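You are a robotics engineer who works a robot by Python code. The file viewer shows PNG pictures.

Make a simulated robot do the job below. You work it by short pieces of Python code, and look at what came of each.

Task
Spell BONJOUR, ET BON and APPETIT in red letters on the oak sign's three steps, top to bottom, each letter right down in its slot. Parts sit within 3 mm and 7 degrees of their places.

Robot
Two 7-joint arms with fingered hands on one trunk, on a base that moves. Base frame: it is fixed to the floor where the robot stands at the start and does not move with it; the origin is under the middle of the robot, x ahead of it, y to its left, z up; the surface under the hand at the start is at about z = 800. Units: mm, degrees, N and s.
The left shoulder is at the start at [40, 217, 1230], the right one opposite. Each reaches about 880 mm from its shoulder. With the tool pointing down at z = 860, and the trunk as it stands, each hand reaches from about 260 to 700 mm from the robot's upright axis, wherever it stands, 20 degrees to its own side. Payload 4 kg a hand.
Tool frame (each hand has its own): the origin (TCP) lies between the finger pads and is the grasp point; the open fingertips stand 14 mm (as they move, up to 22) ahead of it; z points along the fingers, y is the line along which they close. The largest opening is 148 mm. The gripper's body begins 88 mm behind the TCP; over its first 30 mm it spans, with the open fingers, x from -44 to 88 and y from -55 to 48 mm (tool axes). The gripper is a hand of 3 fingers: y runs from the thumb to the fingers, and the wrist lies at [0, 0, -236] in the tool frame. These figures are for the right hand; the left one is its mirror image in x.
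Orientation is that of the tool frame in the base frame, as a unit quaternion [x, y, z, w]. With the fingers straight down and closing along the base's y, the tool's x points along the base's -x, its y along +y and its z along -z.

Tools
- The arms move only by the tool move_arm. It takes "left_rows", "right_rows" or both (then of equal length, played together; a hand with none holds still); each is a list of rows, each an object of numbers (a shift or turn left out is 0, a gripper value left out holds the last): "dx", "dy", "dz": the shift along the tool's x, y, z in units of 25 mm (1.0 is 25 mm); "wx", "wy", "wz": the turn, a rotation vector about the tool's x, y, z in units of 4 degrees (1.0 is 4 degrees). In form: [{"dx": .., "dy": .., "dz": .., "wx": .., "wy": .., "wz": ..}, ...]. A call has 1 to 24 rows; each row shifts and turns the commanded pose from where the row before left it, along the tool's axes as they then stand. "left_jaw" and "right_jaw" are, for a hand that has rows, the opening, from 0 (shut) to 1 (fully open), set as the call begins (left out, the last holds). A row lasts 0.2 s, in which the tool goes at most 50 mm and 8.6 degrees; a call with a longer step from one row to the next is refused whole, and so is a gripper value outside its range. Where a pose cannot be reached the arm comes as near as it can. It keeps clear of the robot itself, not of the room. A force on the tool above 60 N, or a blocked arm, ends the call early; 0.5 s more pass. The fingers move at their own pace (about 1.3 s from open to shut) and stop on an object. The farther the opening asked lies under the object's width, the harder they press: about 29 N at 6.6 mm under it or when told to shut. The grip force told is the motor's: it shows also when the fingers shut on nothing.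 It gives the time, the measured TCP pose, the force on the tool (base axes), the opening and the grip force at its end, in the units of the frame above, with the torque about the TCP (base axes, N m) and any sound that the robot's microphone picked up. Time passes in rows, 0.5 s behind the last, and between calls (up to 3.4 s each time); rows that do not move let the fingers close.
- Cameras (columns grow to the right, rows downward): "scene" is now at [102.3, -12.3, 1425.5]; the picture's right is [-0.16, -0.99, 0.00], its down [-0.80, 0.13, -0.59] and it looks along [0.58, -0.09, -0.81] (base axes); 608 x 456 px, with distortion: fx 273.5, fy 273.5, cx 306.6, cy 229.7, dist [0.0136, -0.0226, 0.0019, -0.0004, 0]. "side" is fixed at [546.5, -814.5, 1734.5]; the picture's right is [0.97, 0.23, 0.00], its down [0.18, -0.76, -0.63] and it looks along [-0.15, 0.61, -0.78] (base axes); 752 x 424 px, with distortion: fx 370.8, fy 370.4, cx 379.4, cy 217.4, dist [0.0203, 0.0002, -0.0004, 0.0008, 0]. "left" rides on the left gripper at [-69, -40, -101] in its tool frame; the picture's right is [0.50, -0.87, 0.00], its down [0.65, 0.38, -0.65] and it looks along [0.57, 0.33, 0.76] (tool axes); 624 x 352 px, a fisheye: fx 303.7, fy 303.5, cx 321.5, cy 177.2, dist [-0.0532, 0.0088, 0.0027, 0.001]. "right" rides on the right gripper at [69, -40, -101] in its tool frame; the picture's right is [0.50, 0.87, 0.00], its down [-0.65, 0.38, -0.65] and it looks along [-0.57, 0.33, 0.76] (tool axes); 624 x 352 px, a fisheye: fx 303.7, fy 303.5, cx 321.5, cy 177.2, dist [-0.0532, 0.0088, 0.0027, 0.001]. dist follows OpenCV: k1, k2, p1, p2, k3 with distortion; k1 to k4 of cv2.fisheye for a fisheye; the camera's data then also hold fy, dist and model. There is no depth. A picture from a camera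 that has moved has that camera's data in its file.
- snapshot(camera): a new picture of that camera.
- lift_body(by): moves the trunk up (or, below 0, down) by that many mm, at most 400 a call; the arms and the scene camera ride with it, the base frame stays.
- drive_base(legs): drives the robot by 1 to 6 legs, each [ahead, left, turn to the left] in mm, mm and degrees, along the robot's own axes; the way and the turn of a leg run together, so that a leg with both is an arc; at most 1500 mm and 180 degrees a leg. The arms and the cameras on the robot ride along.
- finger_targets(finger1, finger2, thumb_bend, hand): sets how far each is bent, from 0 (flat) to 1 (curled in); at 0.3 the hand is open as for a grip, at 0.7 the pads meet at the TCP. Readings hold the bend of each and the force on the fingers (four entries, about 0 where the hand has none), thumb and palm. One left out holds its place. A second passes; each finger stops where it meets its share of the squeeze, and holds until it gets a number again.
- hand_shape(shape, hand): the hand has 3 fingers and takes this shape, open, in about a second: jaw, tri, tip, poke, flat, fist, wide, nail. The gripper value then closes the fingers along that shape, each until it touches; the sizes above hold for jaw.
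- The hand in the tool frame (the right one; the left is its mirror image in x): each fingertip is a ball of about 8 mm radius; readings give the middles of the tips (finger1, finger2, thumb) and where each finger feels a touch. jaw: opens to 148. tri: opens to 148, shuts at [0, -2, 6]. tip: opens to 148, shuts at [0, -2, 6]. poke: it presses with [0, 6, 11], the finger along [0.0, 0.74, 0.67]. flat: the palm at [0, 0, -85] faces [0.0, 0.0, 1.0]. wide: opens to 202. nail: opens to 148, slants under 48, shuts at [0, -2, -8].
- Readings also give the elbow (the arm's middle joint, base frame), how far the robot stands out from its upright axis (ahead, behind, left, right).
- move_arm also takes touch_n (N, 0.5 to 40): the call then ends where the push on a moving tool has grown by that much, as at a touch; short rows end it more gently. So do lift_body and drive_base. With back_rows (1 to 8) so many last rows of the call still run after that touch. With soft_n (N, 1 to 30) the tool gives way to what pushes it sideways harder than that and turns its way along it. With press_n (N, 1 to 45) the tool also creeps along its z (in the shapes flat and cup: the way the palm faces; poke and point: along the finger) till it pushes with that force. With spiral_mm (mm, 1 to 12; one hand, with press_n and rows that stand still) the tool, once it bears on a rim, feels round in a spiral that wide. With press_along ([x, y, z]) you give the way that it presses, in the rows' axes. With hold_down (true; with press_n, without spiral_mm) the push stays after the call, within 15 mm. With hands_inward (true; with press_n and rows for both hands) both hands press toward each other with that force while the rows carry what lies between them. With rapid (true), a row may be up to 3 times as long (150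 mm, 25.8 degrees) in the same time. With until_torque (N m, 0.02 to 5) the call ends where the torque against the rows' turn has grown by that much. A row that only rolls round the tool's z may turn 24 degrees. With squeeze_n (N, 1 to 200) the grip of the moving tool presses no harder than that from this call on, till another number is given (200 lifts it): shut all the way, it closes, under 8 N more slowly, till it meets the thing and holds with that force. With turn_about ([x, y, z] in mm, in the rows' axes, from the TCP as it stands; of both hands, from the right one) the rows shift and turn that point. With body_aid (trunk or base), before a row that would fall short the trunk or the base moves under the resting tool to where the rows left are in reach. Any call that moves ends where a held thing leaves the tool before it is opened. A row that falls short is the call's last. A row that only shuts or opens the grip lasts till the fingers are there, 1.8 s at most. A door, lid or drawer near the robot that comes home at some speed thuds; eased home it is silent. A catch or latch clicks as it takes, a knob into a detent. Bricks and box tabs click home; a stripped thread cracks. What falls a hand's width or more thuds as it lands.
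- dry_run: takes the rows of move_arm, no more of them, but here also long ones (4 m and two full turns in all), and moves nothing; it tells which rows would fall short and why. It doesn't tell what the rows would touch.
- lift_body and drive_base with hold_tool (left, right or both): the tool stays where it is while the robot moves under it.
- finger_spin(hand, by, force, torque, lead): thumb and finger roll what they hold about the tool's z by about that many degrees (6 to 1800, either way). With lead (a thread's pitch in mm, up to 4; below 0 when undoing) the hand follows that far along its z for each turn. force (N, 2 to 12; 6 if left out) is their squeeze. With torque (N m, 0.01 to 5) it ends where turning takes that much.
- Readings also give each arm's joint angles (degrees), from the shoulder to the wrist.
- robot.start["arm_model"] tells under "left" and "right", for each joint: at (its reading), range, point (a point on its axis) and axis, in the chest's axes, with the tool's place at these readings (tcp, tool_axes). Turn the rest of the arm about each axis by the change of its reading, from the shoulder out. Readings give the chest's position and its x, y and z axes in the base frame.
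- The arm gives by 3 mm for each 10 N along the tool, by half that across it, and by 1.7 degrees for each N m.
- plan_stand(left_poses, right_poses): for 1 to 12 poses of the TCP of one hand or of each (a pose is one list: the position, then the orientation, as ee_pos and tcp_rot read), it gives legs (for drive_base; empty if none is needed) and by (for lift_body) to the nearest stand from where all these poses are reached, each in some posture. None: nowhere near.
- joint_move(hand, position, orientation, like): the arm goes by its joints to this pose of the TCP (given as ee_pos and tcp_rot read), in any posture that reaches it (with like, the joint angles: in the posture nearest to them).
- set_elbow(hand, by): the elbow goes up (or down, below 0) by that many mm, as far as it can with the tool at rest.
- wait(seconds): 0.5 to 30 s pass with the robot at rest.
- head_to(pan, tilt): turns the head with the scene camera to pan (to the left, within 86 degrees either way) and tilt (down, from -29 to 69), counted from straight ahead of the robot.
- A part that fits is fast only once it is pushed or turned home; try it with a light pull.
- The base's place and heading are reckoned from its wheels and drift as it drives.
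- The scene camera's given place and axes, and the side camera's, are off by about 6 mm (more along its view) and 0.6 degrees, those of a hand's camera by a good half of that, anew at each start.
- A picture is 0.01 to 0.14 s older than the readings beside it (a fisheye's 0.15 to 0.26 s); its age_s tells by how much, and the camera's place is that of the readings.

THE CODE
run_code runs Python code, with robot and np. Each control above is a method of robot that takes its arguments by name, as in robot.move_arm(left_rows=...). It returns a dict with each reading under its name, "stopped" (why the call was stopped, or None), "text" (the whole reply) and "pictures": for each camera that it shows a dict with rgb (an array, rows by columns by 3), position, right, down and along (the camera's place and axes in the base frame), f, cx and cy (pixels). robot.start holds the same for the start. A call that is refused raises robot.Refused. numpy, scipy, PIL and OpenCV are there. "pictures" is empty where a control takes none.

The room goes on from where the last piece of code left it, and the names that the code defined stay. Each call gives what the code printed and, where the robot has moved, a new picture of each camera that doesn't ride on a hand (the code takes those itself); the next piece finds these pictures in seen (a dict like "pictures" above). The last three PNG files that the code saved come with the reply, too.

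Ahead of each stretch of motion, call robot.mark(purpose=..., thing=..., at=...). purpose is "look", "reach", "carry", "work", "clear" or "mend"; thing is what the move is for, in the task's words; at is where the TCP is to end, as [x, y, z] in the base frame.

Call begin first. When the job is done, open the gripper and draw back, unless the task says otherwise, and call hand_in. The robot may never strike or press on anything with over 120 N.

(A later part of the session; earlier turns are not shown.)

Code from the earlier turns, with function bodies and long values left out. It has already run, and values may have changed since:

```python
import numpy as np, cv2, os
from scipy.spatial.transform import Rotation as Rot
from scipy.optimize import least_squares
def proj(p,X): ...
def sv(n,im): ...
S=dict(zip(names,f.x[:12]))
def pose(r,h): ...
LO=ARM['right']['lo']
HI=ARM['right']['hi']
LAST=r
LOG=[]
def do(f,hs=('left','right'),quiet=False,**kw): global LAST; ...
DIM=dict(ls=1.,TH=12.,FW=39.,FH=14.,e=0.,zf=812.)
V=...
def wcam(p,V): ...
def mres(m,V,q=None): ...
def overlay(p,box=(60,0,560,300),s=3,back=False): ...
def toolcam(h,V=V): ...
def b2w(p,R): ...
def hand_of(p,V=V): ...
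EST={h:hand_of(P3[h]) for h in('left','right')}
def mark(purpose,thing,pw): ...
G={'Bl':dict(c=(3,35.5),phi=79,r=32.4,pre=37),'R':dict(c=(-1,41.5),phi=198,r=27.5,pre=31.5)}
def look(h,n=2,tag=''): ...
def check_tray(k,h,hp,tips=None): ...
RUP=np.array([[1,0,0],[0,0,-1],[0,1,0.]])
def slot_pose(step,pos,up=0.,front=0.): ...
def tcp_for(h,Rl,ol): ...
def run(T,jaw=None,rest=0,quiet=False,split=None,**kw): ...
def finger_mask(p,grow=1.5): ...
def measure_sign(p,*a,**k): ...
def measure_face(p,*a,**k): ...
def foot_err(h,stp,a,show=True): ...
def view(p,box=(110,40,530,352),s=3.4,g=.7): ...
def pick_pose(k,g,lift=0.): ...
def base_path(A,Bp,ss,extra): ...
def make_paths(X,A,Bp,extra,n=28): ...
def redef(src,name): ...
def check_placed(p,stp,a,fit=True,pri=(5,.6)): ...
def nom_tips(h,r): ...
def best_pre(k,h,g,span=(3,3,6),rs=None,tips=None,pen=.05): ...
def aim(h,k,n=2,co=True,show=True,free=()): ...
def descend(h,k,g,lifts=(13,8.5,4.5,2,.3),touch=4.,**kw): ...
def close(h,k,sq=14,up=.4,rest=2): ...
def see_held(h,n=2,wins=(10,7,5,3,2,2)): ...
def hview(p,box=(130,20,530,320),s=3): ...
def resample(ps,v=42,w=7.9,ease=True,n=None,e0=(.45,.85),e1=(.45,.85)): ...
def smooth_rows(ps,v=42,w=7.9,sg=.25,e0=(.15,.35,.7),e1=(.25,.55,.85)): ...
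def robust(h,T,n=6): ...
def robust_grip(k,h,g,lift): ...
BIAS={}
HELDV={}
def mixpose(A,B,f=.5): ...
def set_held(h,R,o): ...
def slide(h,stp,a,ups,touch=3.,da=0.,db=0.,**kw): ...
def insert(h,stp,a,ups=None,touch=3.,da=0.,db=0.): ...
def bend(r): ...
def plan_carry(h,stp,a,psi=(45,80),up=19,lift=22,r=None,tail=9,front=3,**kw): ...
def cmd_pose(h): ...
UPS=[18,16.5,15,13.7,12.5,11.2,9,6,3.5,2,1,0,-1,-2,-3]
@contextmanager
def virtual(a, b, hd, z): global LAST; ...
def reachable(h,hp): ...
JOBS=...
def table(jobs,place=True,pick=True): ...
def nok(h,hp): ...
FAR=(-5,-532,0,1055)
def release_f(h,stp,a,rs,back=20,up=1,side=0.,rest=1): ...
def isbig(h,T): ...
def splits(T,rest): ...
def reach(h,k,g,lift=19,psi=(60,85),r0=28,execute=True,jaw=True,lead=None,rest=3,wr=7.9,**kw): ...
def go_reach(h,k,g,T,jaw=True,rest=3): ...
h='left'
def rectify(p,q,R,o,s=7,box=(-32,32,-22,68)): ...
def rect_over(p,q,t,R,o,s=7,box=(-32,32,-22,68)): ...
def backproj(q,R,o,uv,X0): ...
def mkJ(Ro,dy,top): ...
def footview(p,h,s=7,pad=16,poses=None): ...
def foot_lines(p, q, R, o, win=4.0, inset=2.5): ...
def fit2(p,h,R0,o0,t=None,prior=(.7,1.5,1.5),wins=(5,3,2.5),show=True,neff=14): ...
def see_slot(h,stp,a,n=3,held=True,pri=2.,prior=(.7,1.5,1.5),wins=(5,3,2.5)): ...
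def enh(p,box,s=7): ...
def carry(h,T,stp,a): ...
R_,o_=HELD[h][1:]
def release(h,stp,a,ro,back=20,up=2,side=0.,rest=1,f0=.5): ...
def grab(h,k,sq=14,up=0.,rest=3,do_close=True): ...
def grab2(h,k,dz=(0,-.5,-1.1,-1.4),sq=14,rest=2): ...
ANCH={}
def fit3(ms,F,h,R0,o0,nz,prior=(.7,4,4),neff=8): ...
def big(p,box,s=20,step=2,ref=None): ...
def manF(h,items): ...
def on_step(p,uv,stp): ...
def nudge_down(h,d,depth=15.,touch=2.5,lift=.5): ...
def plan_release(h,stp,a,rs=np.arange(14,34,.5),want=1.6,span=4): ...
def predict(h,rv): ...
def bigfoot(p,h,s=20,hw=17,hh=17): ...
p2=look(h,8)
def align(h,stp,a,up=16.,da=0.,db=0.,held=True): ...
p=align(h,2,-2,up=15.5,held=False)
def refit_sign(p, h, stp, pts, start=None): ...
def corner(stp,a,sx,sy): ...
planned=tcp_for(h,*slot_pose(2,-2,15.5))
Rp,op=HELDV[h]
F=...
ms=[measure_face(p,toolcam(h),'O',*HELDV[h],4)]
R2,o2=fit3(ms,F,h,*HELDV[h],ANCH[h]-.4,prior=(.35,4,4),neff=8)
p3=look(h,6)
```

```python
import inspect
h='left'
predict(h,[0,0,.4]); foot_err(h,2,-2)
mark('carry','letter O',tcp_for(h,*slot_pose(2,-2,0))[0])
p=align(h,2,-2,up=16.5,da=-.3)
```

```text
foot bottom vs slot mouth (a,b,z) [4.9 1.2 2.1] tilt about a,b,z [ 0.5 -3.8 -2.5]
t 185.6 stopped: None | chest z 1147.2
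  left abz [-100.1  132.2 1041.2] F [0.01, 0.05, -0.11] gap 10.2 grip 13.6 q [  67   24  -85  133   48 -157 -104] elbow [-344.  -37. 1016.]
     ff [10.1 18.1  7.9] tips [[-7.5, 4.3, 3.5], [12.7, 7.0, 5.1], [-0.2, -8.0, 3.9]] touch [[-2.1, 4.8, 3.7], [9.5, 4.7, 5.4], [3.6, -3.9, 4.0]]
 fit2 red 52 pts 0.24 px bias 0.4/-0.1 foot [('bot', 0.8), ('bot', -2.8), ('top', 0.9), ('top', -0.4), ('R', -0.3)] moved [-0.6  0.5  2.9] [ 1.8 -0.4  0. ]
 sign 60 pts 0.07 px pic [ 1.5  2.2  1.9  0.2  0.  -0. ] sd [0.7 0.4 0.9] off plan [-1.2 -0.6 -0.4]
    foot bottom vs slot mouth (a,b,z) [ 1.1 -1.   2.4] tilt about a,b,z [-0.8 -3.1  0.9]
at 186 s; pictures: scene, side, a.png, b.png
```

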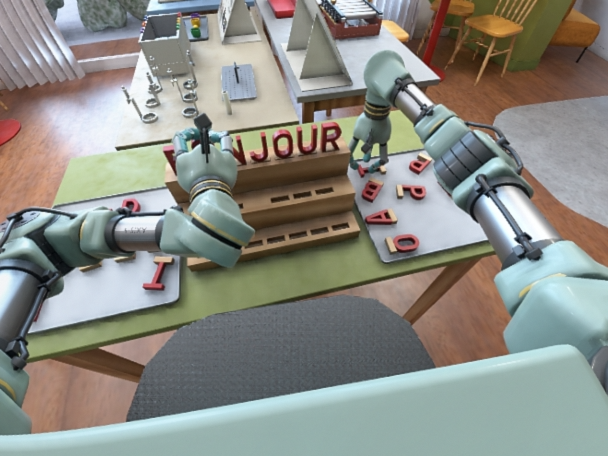

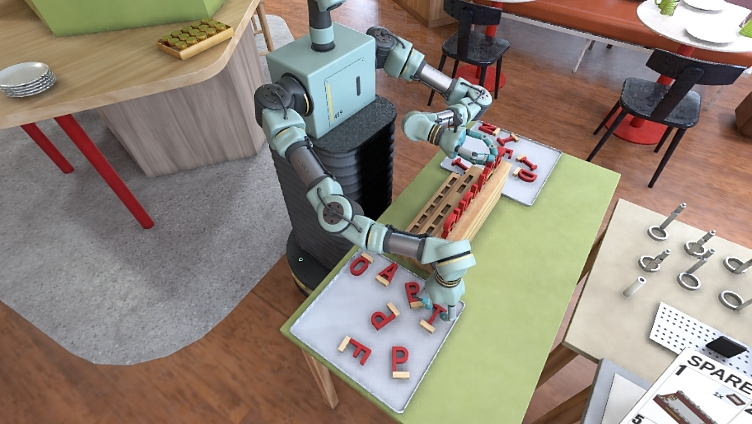

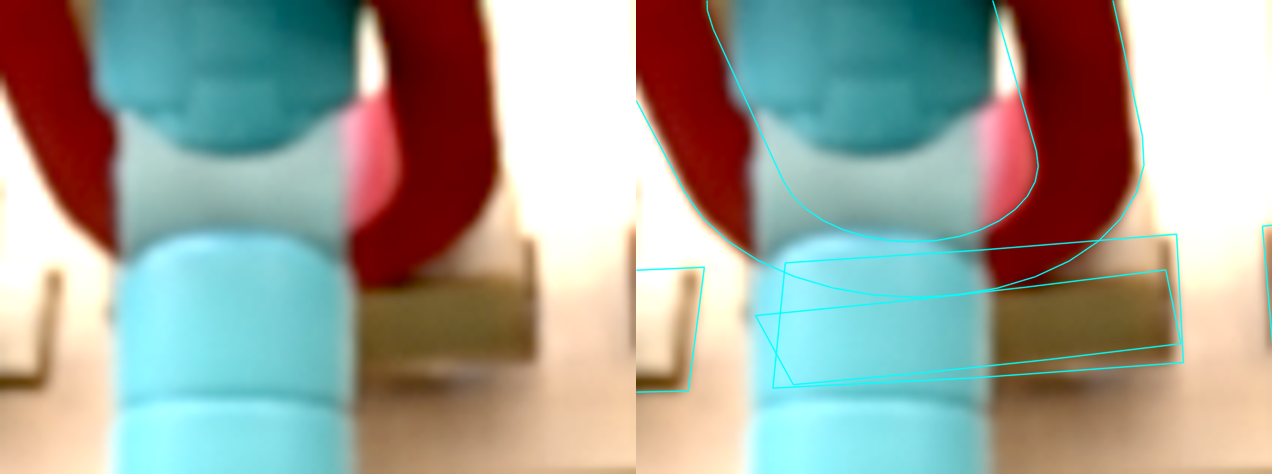

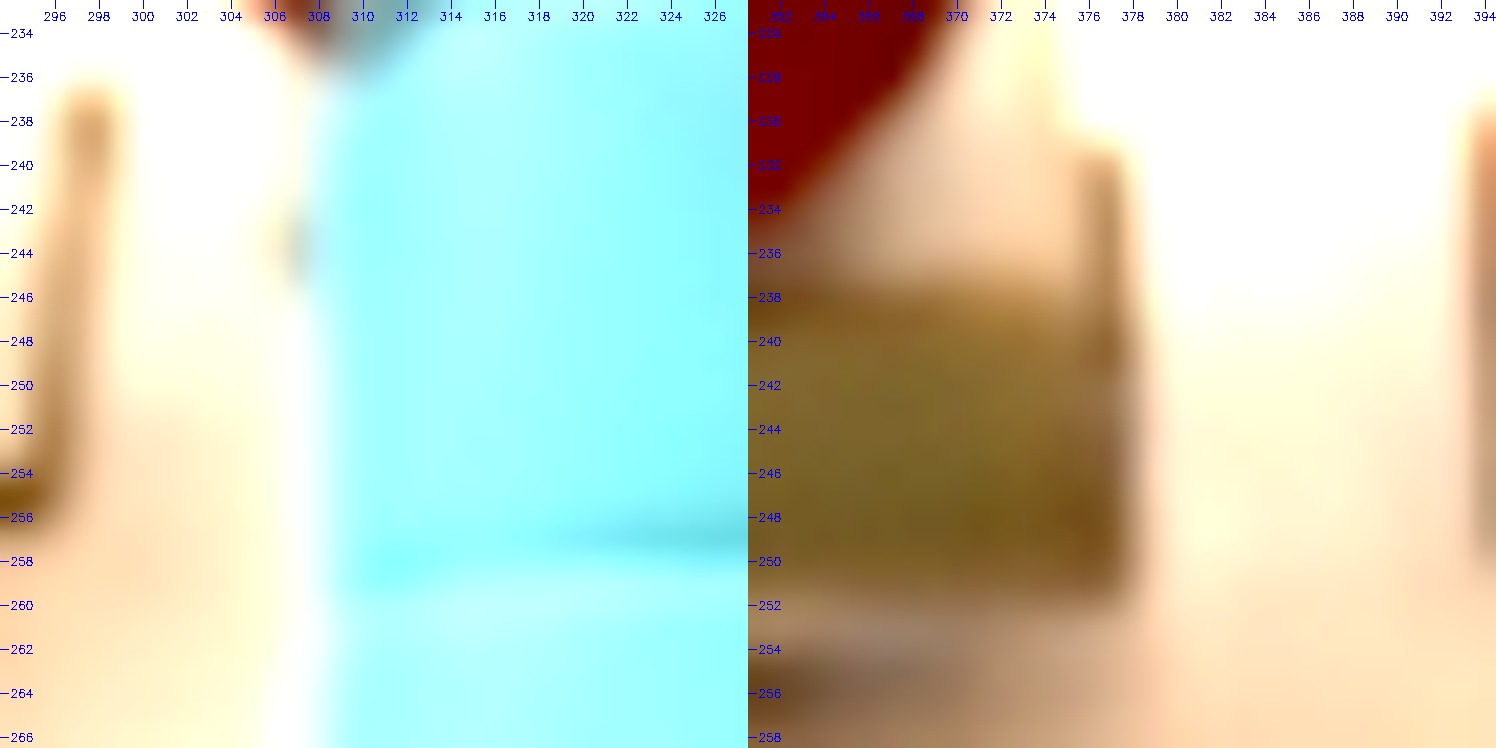

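```python
print(LO,HI); print(BIAS[h])
c=cmd_pose(h); m=b2w(*pose(LAST,h))
print('cmd',c[0].round(1),'meas',m[0].round(1),'EST',EST[h][0].round(1))
print('cmd vs meas',np.degrees(Rot.from_matrix(c[1]@m[1].T).as_rotvec()).round(2),'EST vs meas',np.degrees(Rot.from_matrix(EST[h][1]@m[1].T).as_rotvec()).round(2))
print(LAST['text'][:1500])
sv('a.png',view(p,s=2.6))
```

```text
[ -66.  -23. -147.    2. -164. -164. -172.] [170. 147. 147. 144. 164. 164. 172.]
(array([[1., 0., 0.],
       [0., 1., 0.],
       [0., 0., 1.]]), array([0., 0., 0.]))
cmd [ -99.3  133.2 1039.5] meas [-100.1  132.2 1041.2] EST [ -98.6  131.6 1037.7]
cmd vs meas [ 0.35  0.06 -0.26] EST vs meas [ 0.25 -0.05 -0.1 ]
t: 185.6
left_ee_pos: [670.7, 16.5, 1041.2]
left_tcp_rot: [-0.005, 0.73, -0.206, 0.651]
left_wrist_force: [0.4, -0.3, -0.2]
left_mean force: [0.01, 0.05, -0.11]
left_torque: [-0.01, 0.03, -0.01]
left_finger_gap: 10.2
left_gripper_force: 13.6
left_shape: jaw
left_bend: [0.71, 0.67, 0.68]
left_finger forces: [10.1, 18.1, 0.0, 0.0, 7.9, 0.1]
left_fingertips: [[-7.5, 4.3, 3.5], [12.7, 7.0, 5.1], [-0.2, -8.0, 3.9]]
left_touch: [[-2.1, 4.8, 3.7], [9.5, 4.7, 5.4], [3.6, -3.9, 4.0]]
left_joint angles: [66.8, 24.5, -84.9, 133.2, 47.5, -156.8, -104.5]
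left_elbow: [606.0, 306.7, 1015.8]
right_ee_pos: [596.0, -366.9, 839.8]
right_tcp_rot: [0.674, 0.739, 0.0, 0.0]
right_wrist_force: [0.6, -0.3, 0.1]
right_mean force: [-0.15, -0.04, -0.22]
right_torque: [0.01, 0.01, -0.02]
right_finger_gap: 32.3
right_gripper_force: 0.1
right_shape: jaw
right_bend: [0.61, 0.61, 0.61]
right_finger forces: [0.1, 0.0, 0.1, 0.0, 0.0, 0.1]
right_fingertips: [[20.5, 11.6, 5.7], [-20.9, 11.8, 5.8], [-0.2, -24.2, 5.9]]
right_joint angles: [71.9, 21.0, -54.0, 46.4, 98.9, -121.0, 26.6]
right_elbow: [321.4, -293.7, 1056.7]
left joints allow a turn about the tool's z of: [80.0, -220.0]
trunk travel left (down, up): [-319.0, 186.0]
robot x, y, heading: [132.1, 168.3, -27.0]
stands out: [717.0, 276.0, 405.0, 402.0]
chest position: [139.0, 166.4, 1147.2]
chest axes: [[0.8892, -0.4575, -0.005], [0.4575, 0.8892, 0.0004], [0.0043, -0.0026, 1.0]]
head pan, tilt: [-9.0, 53.9]
at 186 s; pictures: scene, side, a.png
```

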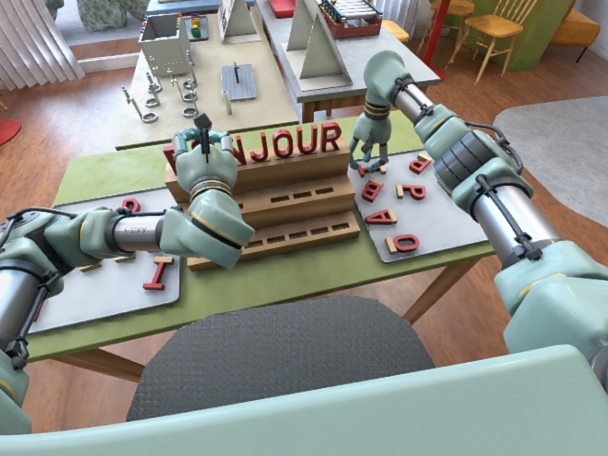

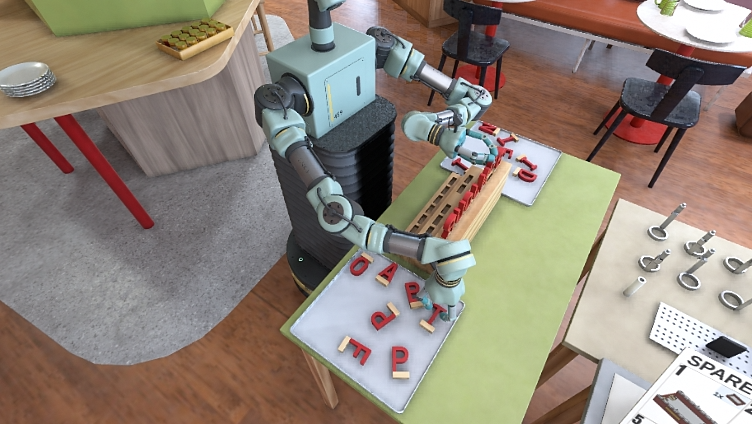

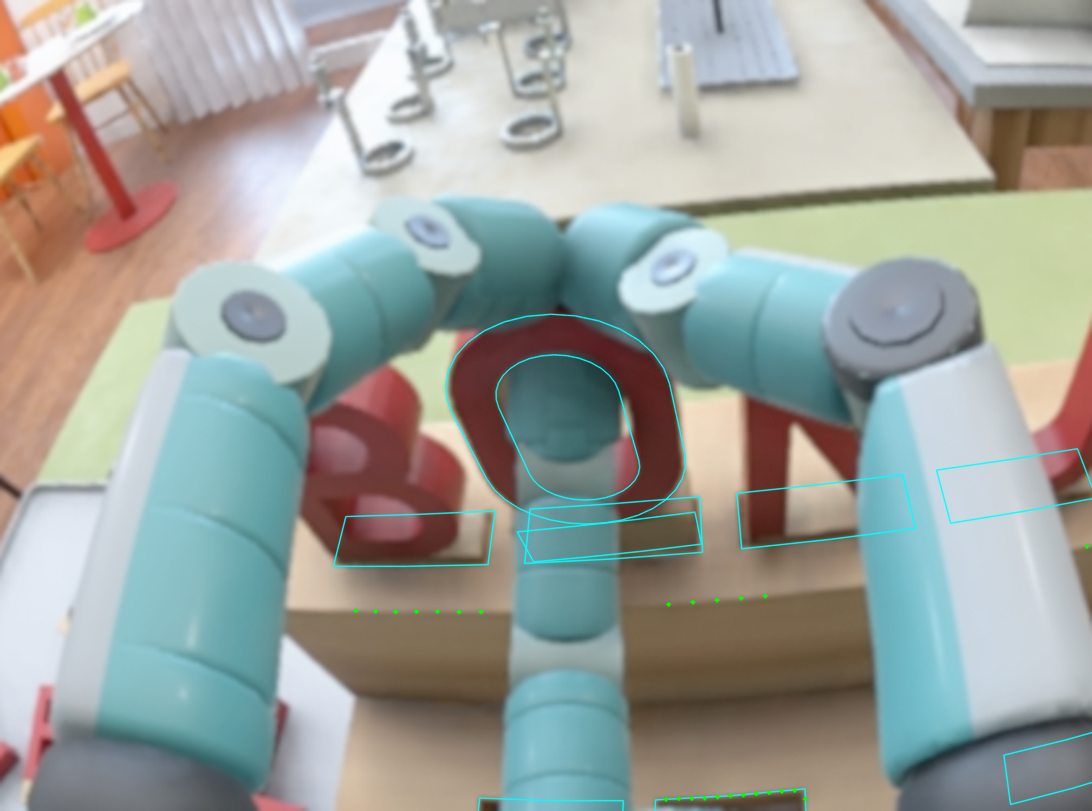

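```python
sv('a.png',np.vstack([big(p,(290,222,400,264),13,4,(290,200,400,275)),big(p3,(290,222,400,264),13,4,(290,200,400,275))]))
rgb=p['rgb'].astype(float).mean(2)
for y in (233,236,242,246,250): print(y,rgb[y,370:383].round().astype(int))
print()
for x in (363,368,373): print(x,rgb[234:260,x].round().astype(int))
```

```text
233 [ 94  99 101 102 100  95  79  75 109 142 157 160 160]
236 [ 84  87  89  91  92  89  75  67  96 131 148 151 149]
242 [ 49  50  51  52  52  53  53  56  74 102 118 121 122]
246 [ 46  45  46  47  45  45  46  49  70 100 114 117 117]
250 [ 46  46  46  47  47  46  45  49  68  95 110 116 116]

363 [45 47 49 47 43 44 48 49 49 48 47 47 46 45 45 45 46 52 59 62 54 46 44 47 51 55]
368 [83 83 78 68 56 49 50 48 48 47 47 46 46 45 44 44 46 49 55 61 59 55 56 58 60 62]
373 [101  98  91  79  67  58  54  52  52  51  50  48  47  45  44  45  47  51  58  66  69  69  69  70  72  75]
at 186 s; pictures: a.png
```

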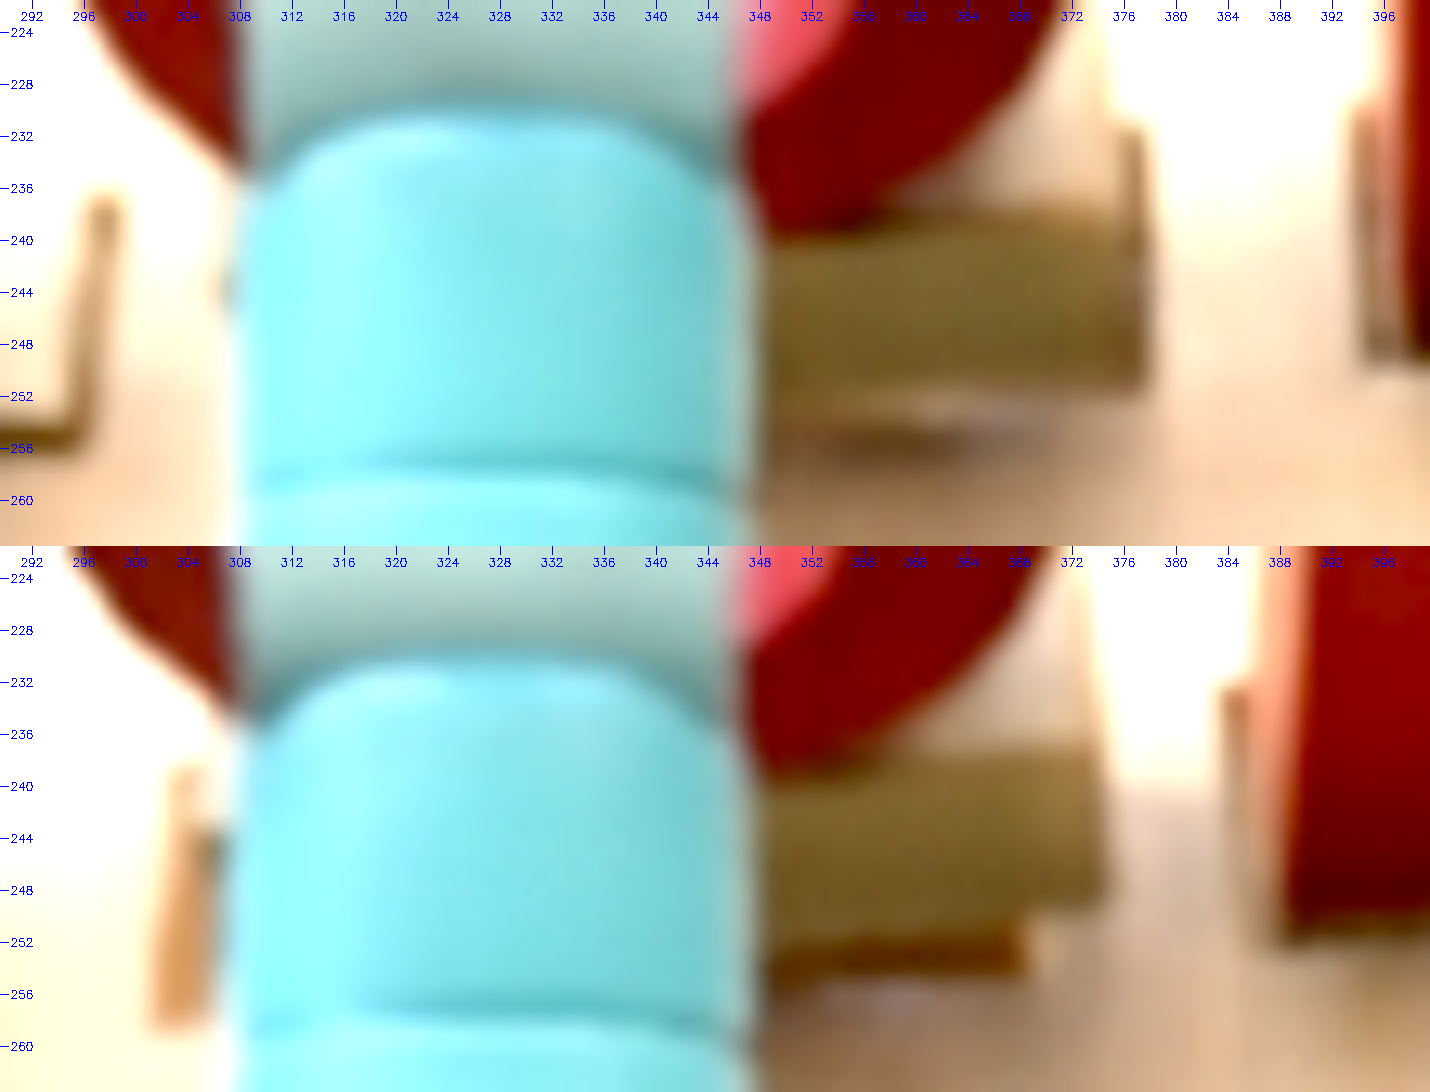

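```python
print(p3.get('held',[None])[0])
k_,R_,o_=p3['held']; keep=HELDV[h]
set_held(h,R_,o_)
q=toolcam(h)
def footuv(h):
    R,o=HELDV[h]; fw,fh=DIM['FW']/2,DIM['FH']; return proj(toolcam(h),np.array([[-fw,0,0],[fw,0,0],[fw,-fh,0]])@R.T+o).round(1).tolist()
print('p3 held',footuv(h))
refit_sign(p,h,2,[((377.9,231.2),corner(2,-2,1,1)),((378,251.8),corner(2,-2,1,-1)),((298.7,236.7),corner(2,-3,1,1)),((393,229.7),corner(2,-1,-1,1)),((393.8,250),corner(2,-1,-1,-1)),((296.8,256.5),corner(2,-3,1,-1))])
for d in (0.4,0.35,.35):
    predict(h,[0,0,d]); print(footuv(h)); foot_err(h,2,-2)
sv('a.png',footview(p,h,6))
```

```text
None
Traceback (most recent call last):
  File "code168", line 2, in <module>
    k_,R_,o_=p3['held']; keep=HELDV[h]
             ~~^^^^^^^^
KeyError: 'held'
at 186 s; pictures: none, as the robot has not moved
```

```python
hs=[x for x in LOG if isinstance(x,dict) and x.get('held') and x['held'][0]=='Of']
print([(x['id'],x.get('tag')) for x in hs])
def footuv(h,Ro=None):
    R,o=Ro or HELDV[h]; fw,fh=DIM['FW']/2,DIM['FH']; return proj(toolcam(h),np.array([[-fw,0,0],[fw,0,0],[fw,-fh,0]])@R.T+o).round(1).tolist()
for x in hs: print(x['id'],footuv(h,x['held'][1:]),(-x['held'][2]@x['held'][1]).round(1))
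print('now',footuv(h))
refit_sign(p,h,2,[((377.9,231.2),corner(2,-2,1,1)),((378,251.8),corner(2,-2,1,-1)),((298.7,236.7),corner(2,-3,1,1)),((393,229.7),corner(2,-1,-1,1)),((393.8,250),corner(2,-1,-1,-1)),((296.8,256.5),corner(2,-3,1,-1))])
```

```text
[(72, 'grab Of'), (73, 'slot'), (75, 'slot'), (77, 'slot')]
72 [[285.4, 243.2], [356.7, 242.7], [354.8, 255.9]] [ 2.2 58.8  2.1]
73 [[296.8, 243.7], [366.5, 239.7], [366.8, 252.2]] [ 4.4 60.7  1.9]
75 [[304.0, 242.5], [372.9, 237.7], [374.4, 249.9]] [ 5.  60.9  1.5]
77 [[308.4, 244.1], [376.8, 236.5], [379.3, 248.8]] [ 6.3 61.1  2.2]
now [[308.4, 244.1], [376.8, 236.5], [379.3, 248.8]]
 refit [ 2.4  2.2  1.3  0.3 -0.1  0. ] [[-0.5, -0.0], [0.4, -0.1], [0.2, -0.0], [-0.2, 0.1], [0.8, 0.2], [-0.5, -0.1]] hand [ -97.9  131.3 1038.2]
at 186 s; pictures: none, as the robot has not moved
```

```python
set_held(h,*mixpose(hs[2]['held'][1:],hs[3]['held'][1:],.58)); print(footuv(h)); foot_err(h,2,-2); p['held']=('Of',*HELDV[h])
sv('a.png',footview(p,h,6)); print(UPS)
```

```text
[[306.5, 243.4], [375.2, 237.0], [377.2, 249.2]]
    foot bottom vs slot mouth (a,b,z) [ 0.3 -1.2  3. ] tilt about a,b,z [-0.5 -1.6  0.7]
[18, 16.5, 15, 13.7, 12.5, 11.2, 9, 6, 3.5, 2, 1, 0, -1, -2, -3]
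at 186 s; pictures: a.png
```

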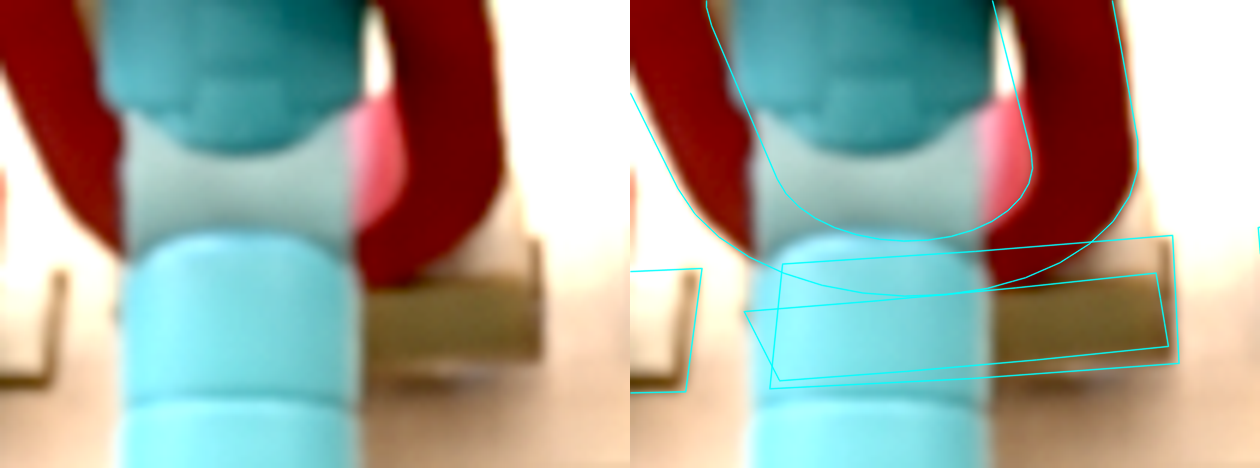

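```python
r=insert(h,2,-2,touch=2,da=-.4)
p=look(h,3,'ins'); sv('a.png',big(p,(280,205,410,275),11,4,(290,200,400,275)))
```

```text
t 188.6 stopped: stopped in row 13 (left hand): the force on the tool changed by as much as was asked; the commanded pose now lies on the row's line, as far along as the tool got | chest z 1147.2
  left abz [ -97.9  134.7 1023.6] F [-0.1, -1.4, 0.1] gap 10.2 grip 14.1 q [  68   25  -90  132   44 -153 -104] elbow [-353.  -33. 1021.]
     ff [ 9.6 17.8  7.9] tips [[-7.5, 4.3, 3.5], [12.7, 7.0, 5.1], [0.0, -7.2, 3.4]] touch [[-2.6, 5.9, 4.4], [8.8, 4.8, 5.2], [3.3, -4.4, 4.2]]
!! left stopped in row 13 (left hand): the force on the tool changed by as much as was asked; the commanded pose now lies on the row's line, as far along as the tool got off by [-1.2   2.81  4.89]
   went down 17.6 -> foot bottom at -14.6
at 189 s; pictures: scene, side, a.png
```

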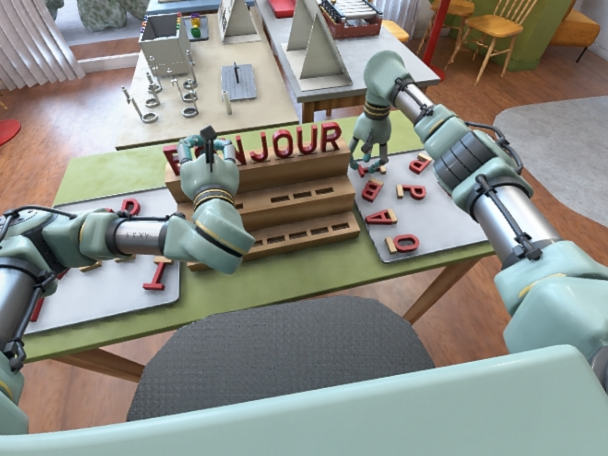

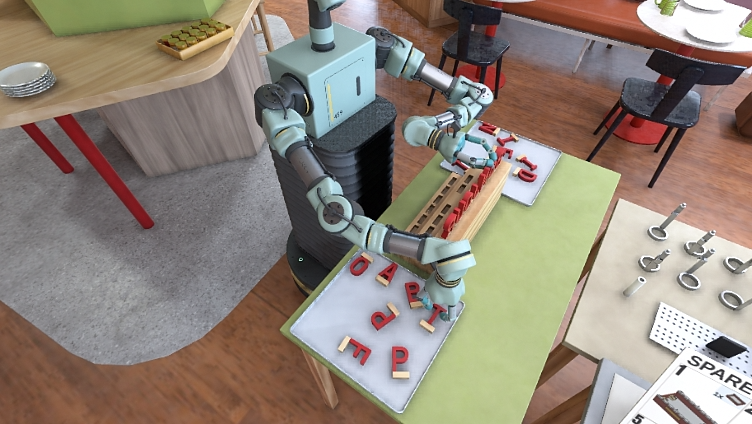

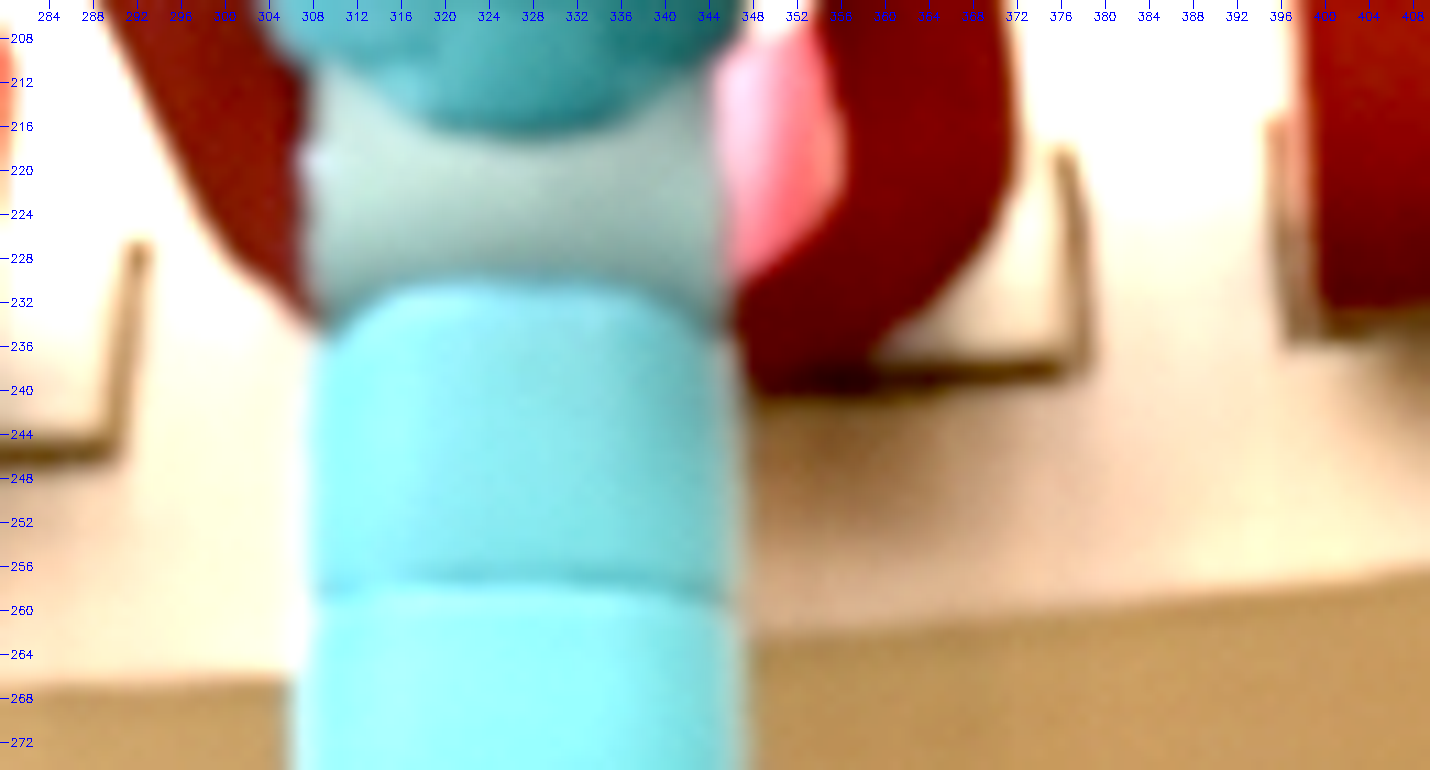

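```python
m_=EST[h]; EST[h]=(m_[0]+[2.0,-.9,-2.2],m_[1]); print(EST[h][0].round(1), tcp_for(h,*slot_pose(2,-2,1.2))[0].round(1))
rel=plan_release(h,2,-2); rel
```

```text
[ -95.9  133.8 1021.4] [ -96.3  131.8 1022.9]
 release r 28.0 shift 1.5 2.5 own 1.7 step 10.4 nb 1.7
at 189 s; pictures: none, as the robot has not moved
```

```python
r=release(h,2,-2,rel[0],back=22,up=rel[2],side=rel[1],rest=3)
p=look(h,3,'after Of'); sv('a.png',view(p,s=2.2))
```

```text
t 190.2 stopped: None | chest z 1146.9
  left abz [ -96.6  110.8 1025.4] F [-0.17, -0.04, 0.09] gap 39.2 grip 0.0 q [  61   24  -84  136   41 -158 -110] elbow [-344.  -50.  979.]
     ff [0.  0.1 0. ] tips [[-23.8, 14.4, 5.3], [24.7, 14.2, 6.3], [0.9, -27.7, 6.1]] touch None
at 190 s; pictures: scene, side, a.png
```

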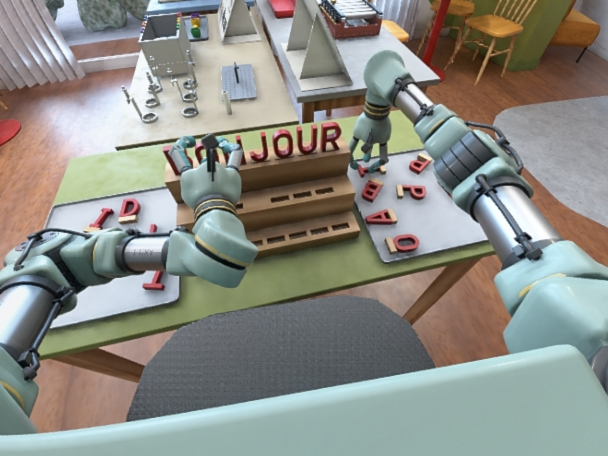

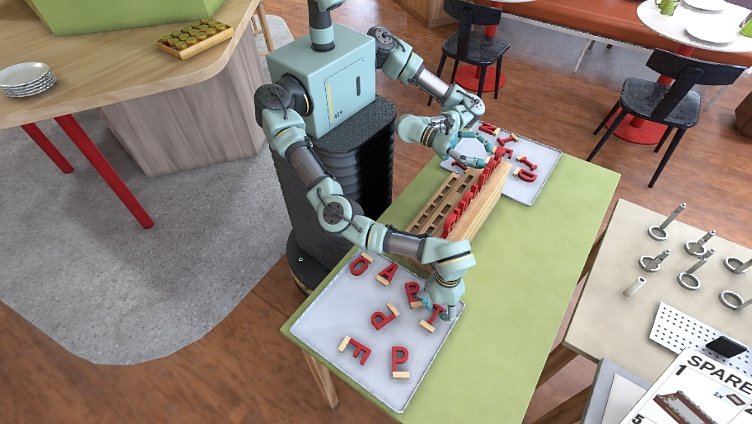

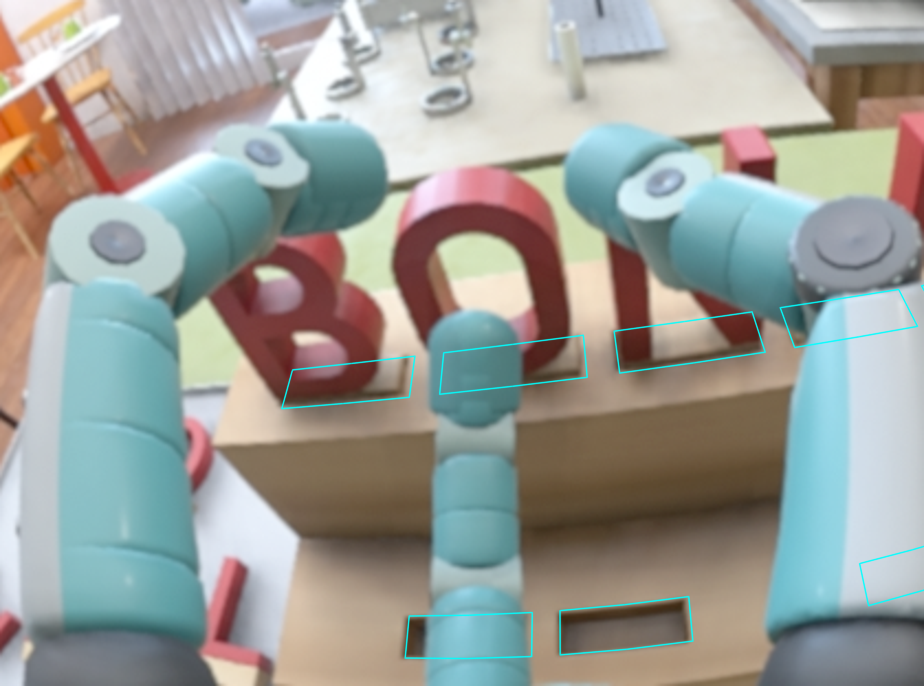

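```python
h='right'; k='Tr'; g=G[k]
EST[h]=cmd_pose(h)
p=aim(h,k,n=2)
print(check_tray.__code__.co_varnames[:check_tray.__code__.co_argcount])
print('hand vs pick pose',(EST[h][0]-pick_pose(k,g)[0]).round(1),np.degrees(Rot.from_matrix(EST[h][1]@pick_pose(k,g)[1].T).as_rotvec()).round(1))
sv('a.png',overlay(p) if False else view(p,s=2.2))
with virtual(*FAR): table(JOBS)
```

```text
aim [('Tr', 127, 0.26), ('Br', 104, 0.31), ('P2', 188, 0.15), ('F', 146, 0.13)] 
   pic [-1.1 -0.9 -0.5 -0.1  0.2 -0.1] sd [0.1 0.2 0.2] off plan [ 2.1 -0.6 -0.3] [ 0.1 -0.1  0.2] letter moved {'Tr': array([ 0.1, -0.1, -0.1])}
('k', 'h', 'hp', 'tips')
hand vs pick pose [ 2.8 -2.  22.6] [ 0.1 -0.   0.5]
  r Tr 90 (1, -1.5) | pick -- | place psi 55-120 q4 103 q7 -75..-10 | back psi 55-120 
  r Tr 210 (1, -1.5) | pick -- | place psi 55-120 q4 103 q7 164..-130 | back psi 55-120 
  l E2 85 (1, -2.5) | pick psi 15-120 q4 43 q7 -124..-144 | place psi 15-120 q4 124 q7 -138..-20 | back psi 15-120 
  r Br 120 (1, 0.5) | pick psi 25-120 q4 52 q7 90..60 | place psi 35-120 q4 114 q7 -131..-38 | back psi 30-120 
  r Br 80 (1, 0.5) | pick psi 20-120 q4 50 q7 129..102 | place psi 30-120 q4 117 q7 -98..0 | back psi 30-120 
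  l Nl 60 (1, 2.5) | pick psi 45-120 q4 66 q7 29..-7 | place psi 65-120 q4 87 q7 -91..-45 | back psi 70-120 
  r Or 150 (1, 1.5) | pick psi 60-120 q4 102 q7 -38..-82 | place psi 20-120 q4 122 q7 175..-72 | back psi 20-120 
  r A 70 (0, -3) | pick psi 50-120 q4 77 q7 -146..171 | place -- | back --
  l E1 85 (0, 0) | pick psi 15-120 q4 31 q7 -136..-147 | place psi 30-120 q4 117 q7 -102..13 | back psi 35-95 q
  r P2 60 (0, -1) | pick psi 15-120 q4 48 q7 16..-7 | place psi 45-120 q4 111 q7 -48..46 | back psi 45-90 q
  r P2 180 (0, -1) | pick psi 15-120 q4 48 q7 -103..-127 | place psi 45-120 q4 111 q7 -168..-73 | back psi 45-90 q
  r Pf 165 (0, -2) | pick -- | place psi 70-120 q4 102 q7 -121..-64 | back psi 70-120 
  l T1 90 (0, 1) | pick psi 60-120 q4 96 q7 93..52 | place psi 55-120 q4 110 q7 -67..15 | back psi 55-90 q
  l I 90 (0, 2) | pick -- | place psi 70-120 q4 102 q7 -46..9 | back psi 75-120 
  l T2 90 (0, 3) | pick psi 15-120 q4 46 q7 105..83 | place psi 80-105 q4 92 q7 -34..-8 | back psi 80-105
at 190 s; pictures: scene, side, a.png
```

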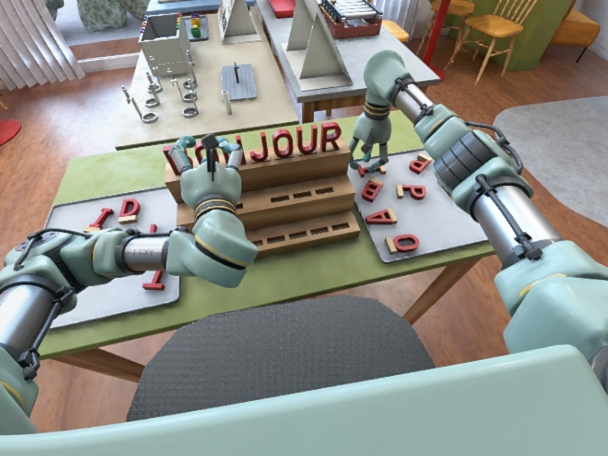

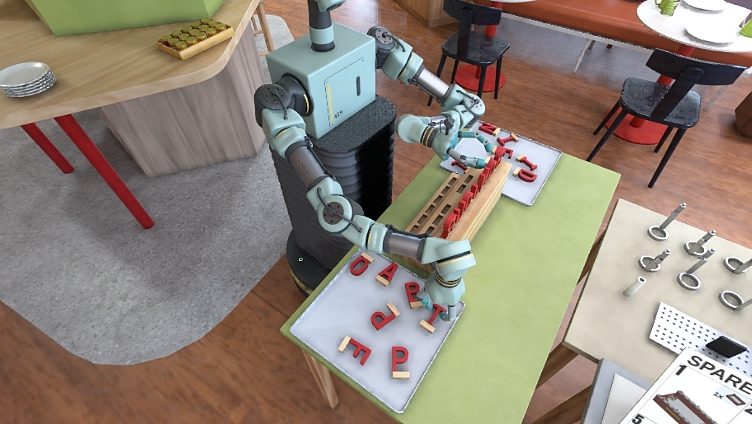

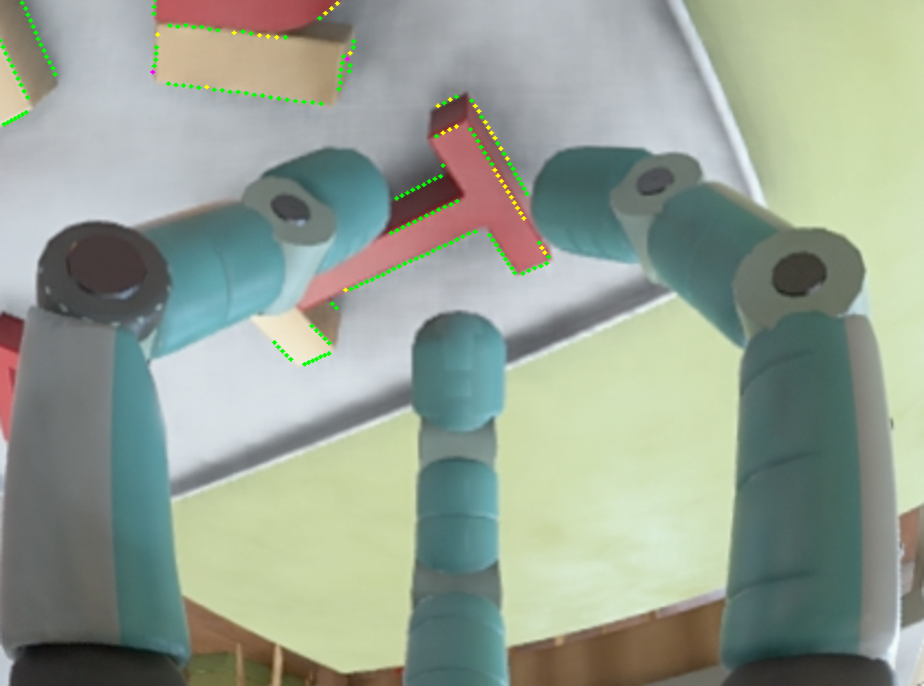

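```python
mark('reach','letter T',pick_pose(k,g)[0])
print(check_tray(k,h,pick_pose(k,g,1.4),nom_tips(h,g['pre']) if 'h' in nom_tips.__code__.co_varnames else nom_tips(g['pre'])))
r=descend(h,k,g,lifts=(17,12,7.5,4,2.2,1.4))
```

```text
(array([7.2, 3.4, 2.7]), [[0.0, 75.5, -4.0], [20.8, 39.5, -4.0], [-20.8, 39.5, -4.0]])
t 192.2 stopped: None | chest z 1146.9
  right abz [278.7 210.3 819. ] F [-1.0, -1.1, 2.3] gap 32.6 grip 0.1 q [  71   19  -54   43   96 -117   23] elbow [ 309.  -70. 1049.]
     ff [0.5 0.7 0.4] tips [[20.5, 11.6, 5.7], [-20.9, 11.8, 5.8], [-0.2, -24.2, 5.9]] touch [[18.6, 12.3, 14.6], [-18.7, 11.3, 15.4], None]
at 192 s; pictures: scene, side
```

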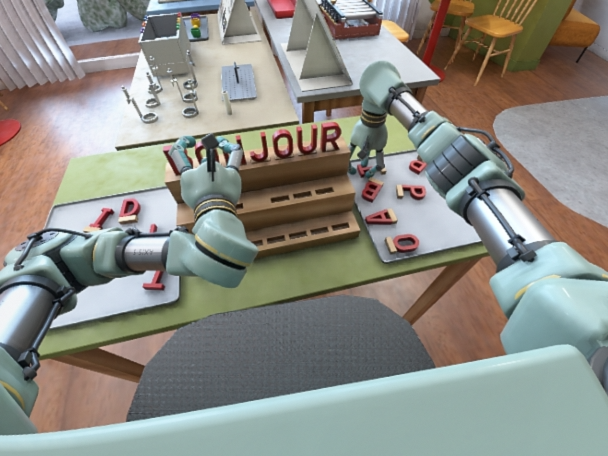

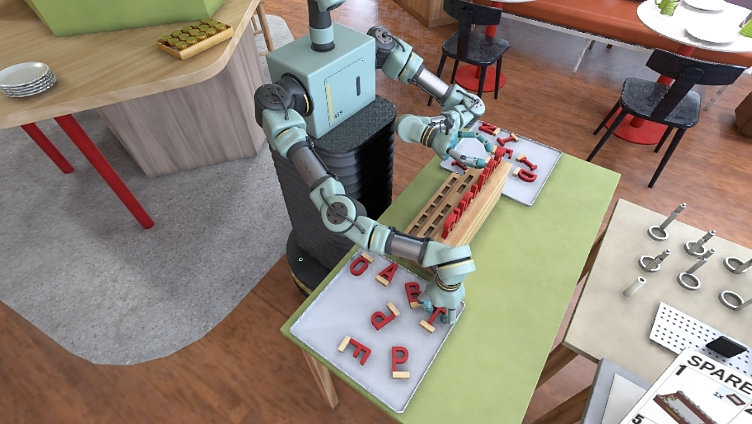

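```python
p=grab2(h,k,dz=(.3,0,-.6,-1.0))
```

```text
t 193.7 stopped: None | chest z 1146.9
  right abz [279.4 209.3 818.4] F [0.59, -0.07, 3.25] gap 12.7 grip 14.3 q [  71   20  -54   43   96 -117   23] elbow [ 310.  -74. 1047.]
     ff [13.1 11.9 13.6] tips [[12.0, 6.4, 5.5], [-10.6, 5.7, 4.4], [0.3, -11.8, 5.5]] touch [[7.6, 4.3, 6.0], [-7.6, 3.7, 4.4], [0.2, -8.0, 5.8]]
 grab Tr [('Pf', 127), ('Br', 110), ('P2', 145), ('F', 91)] hand off plan [-0.4  0.7  1.2]
   shift in closing [0.9 0.2 0. ] [ 0.   0.  -0.5]
 fit2 red 26 pts 0.09 px bias -0.6/-0.1 foot [('bot', 0.1), ('bot', -0.1), ('top', 0.0), ('top', 0.0), ('R', 0.0)] moved [ 0.1 -0.8 -0.7] [-0.8  0.   0.1]
   TCP in letter [-1.2 51.3  2. ] tips in letter [[-2.0, 64.8, -3.5], [9.1, 45.1, -2.5], [-11.5, 45.4, -3.3]] bend [0.67, 0.68, 0.67]
at 194 s; pictures: scene, side, b.png
```

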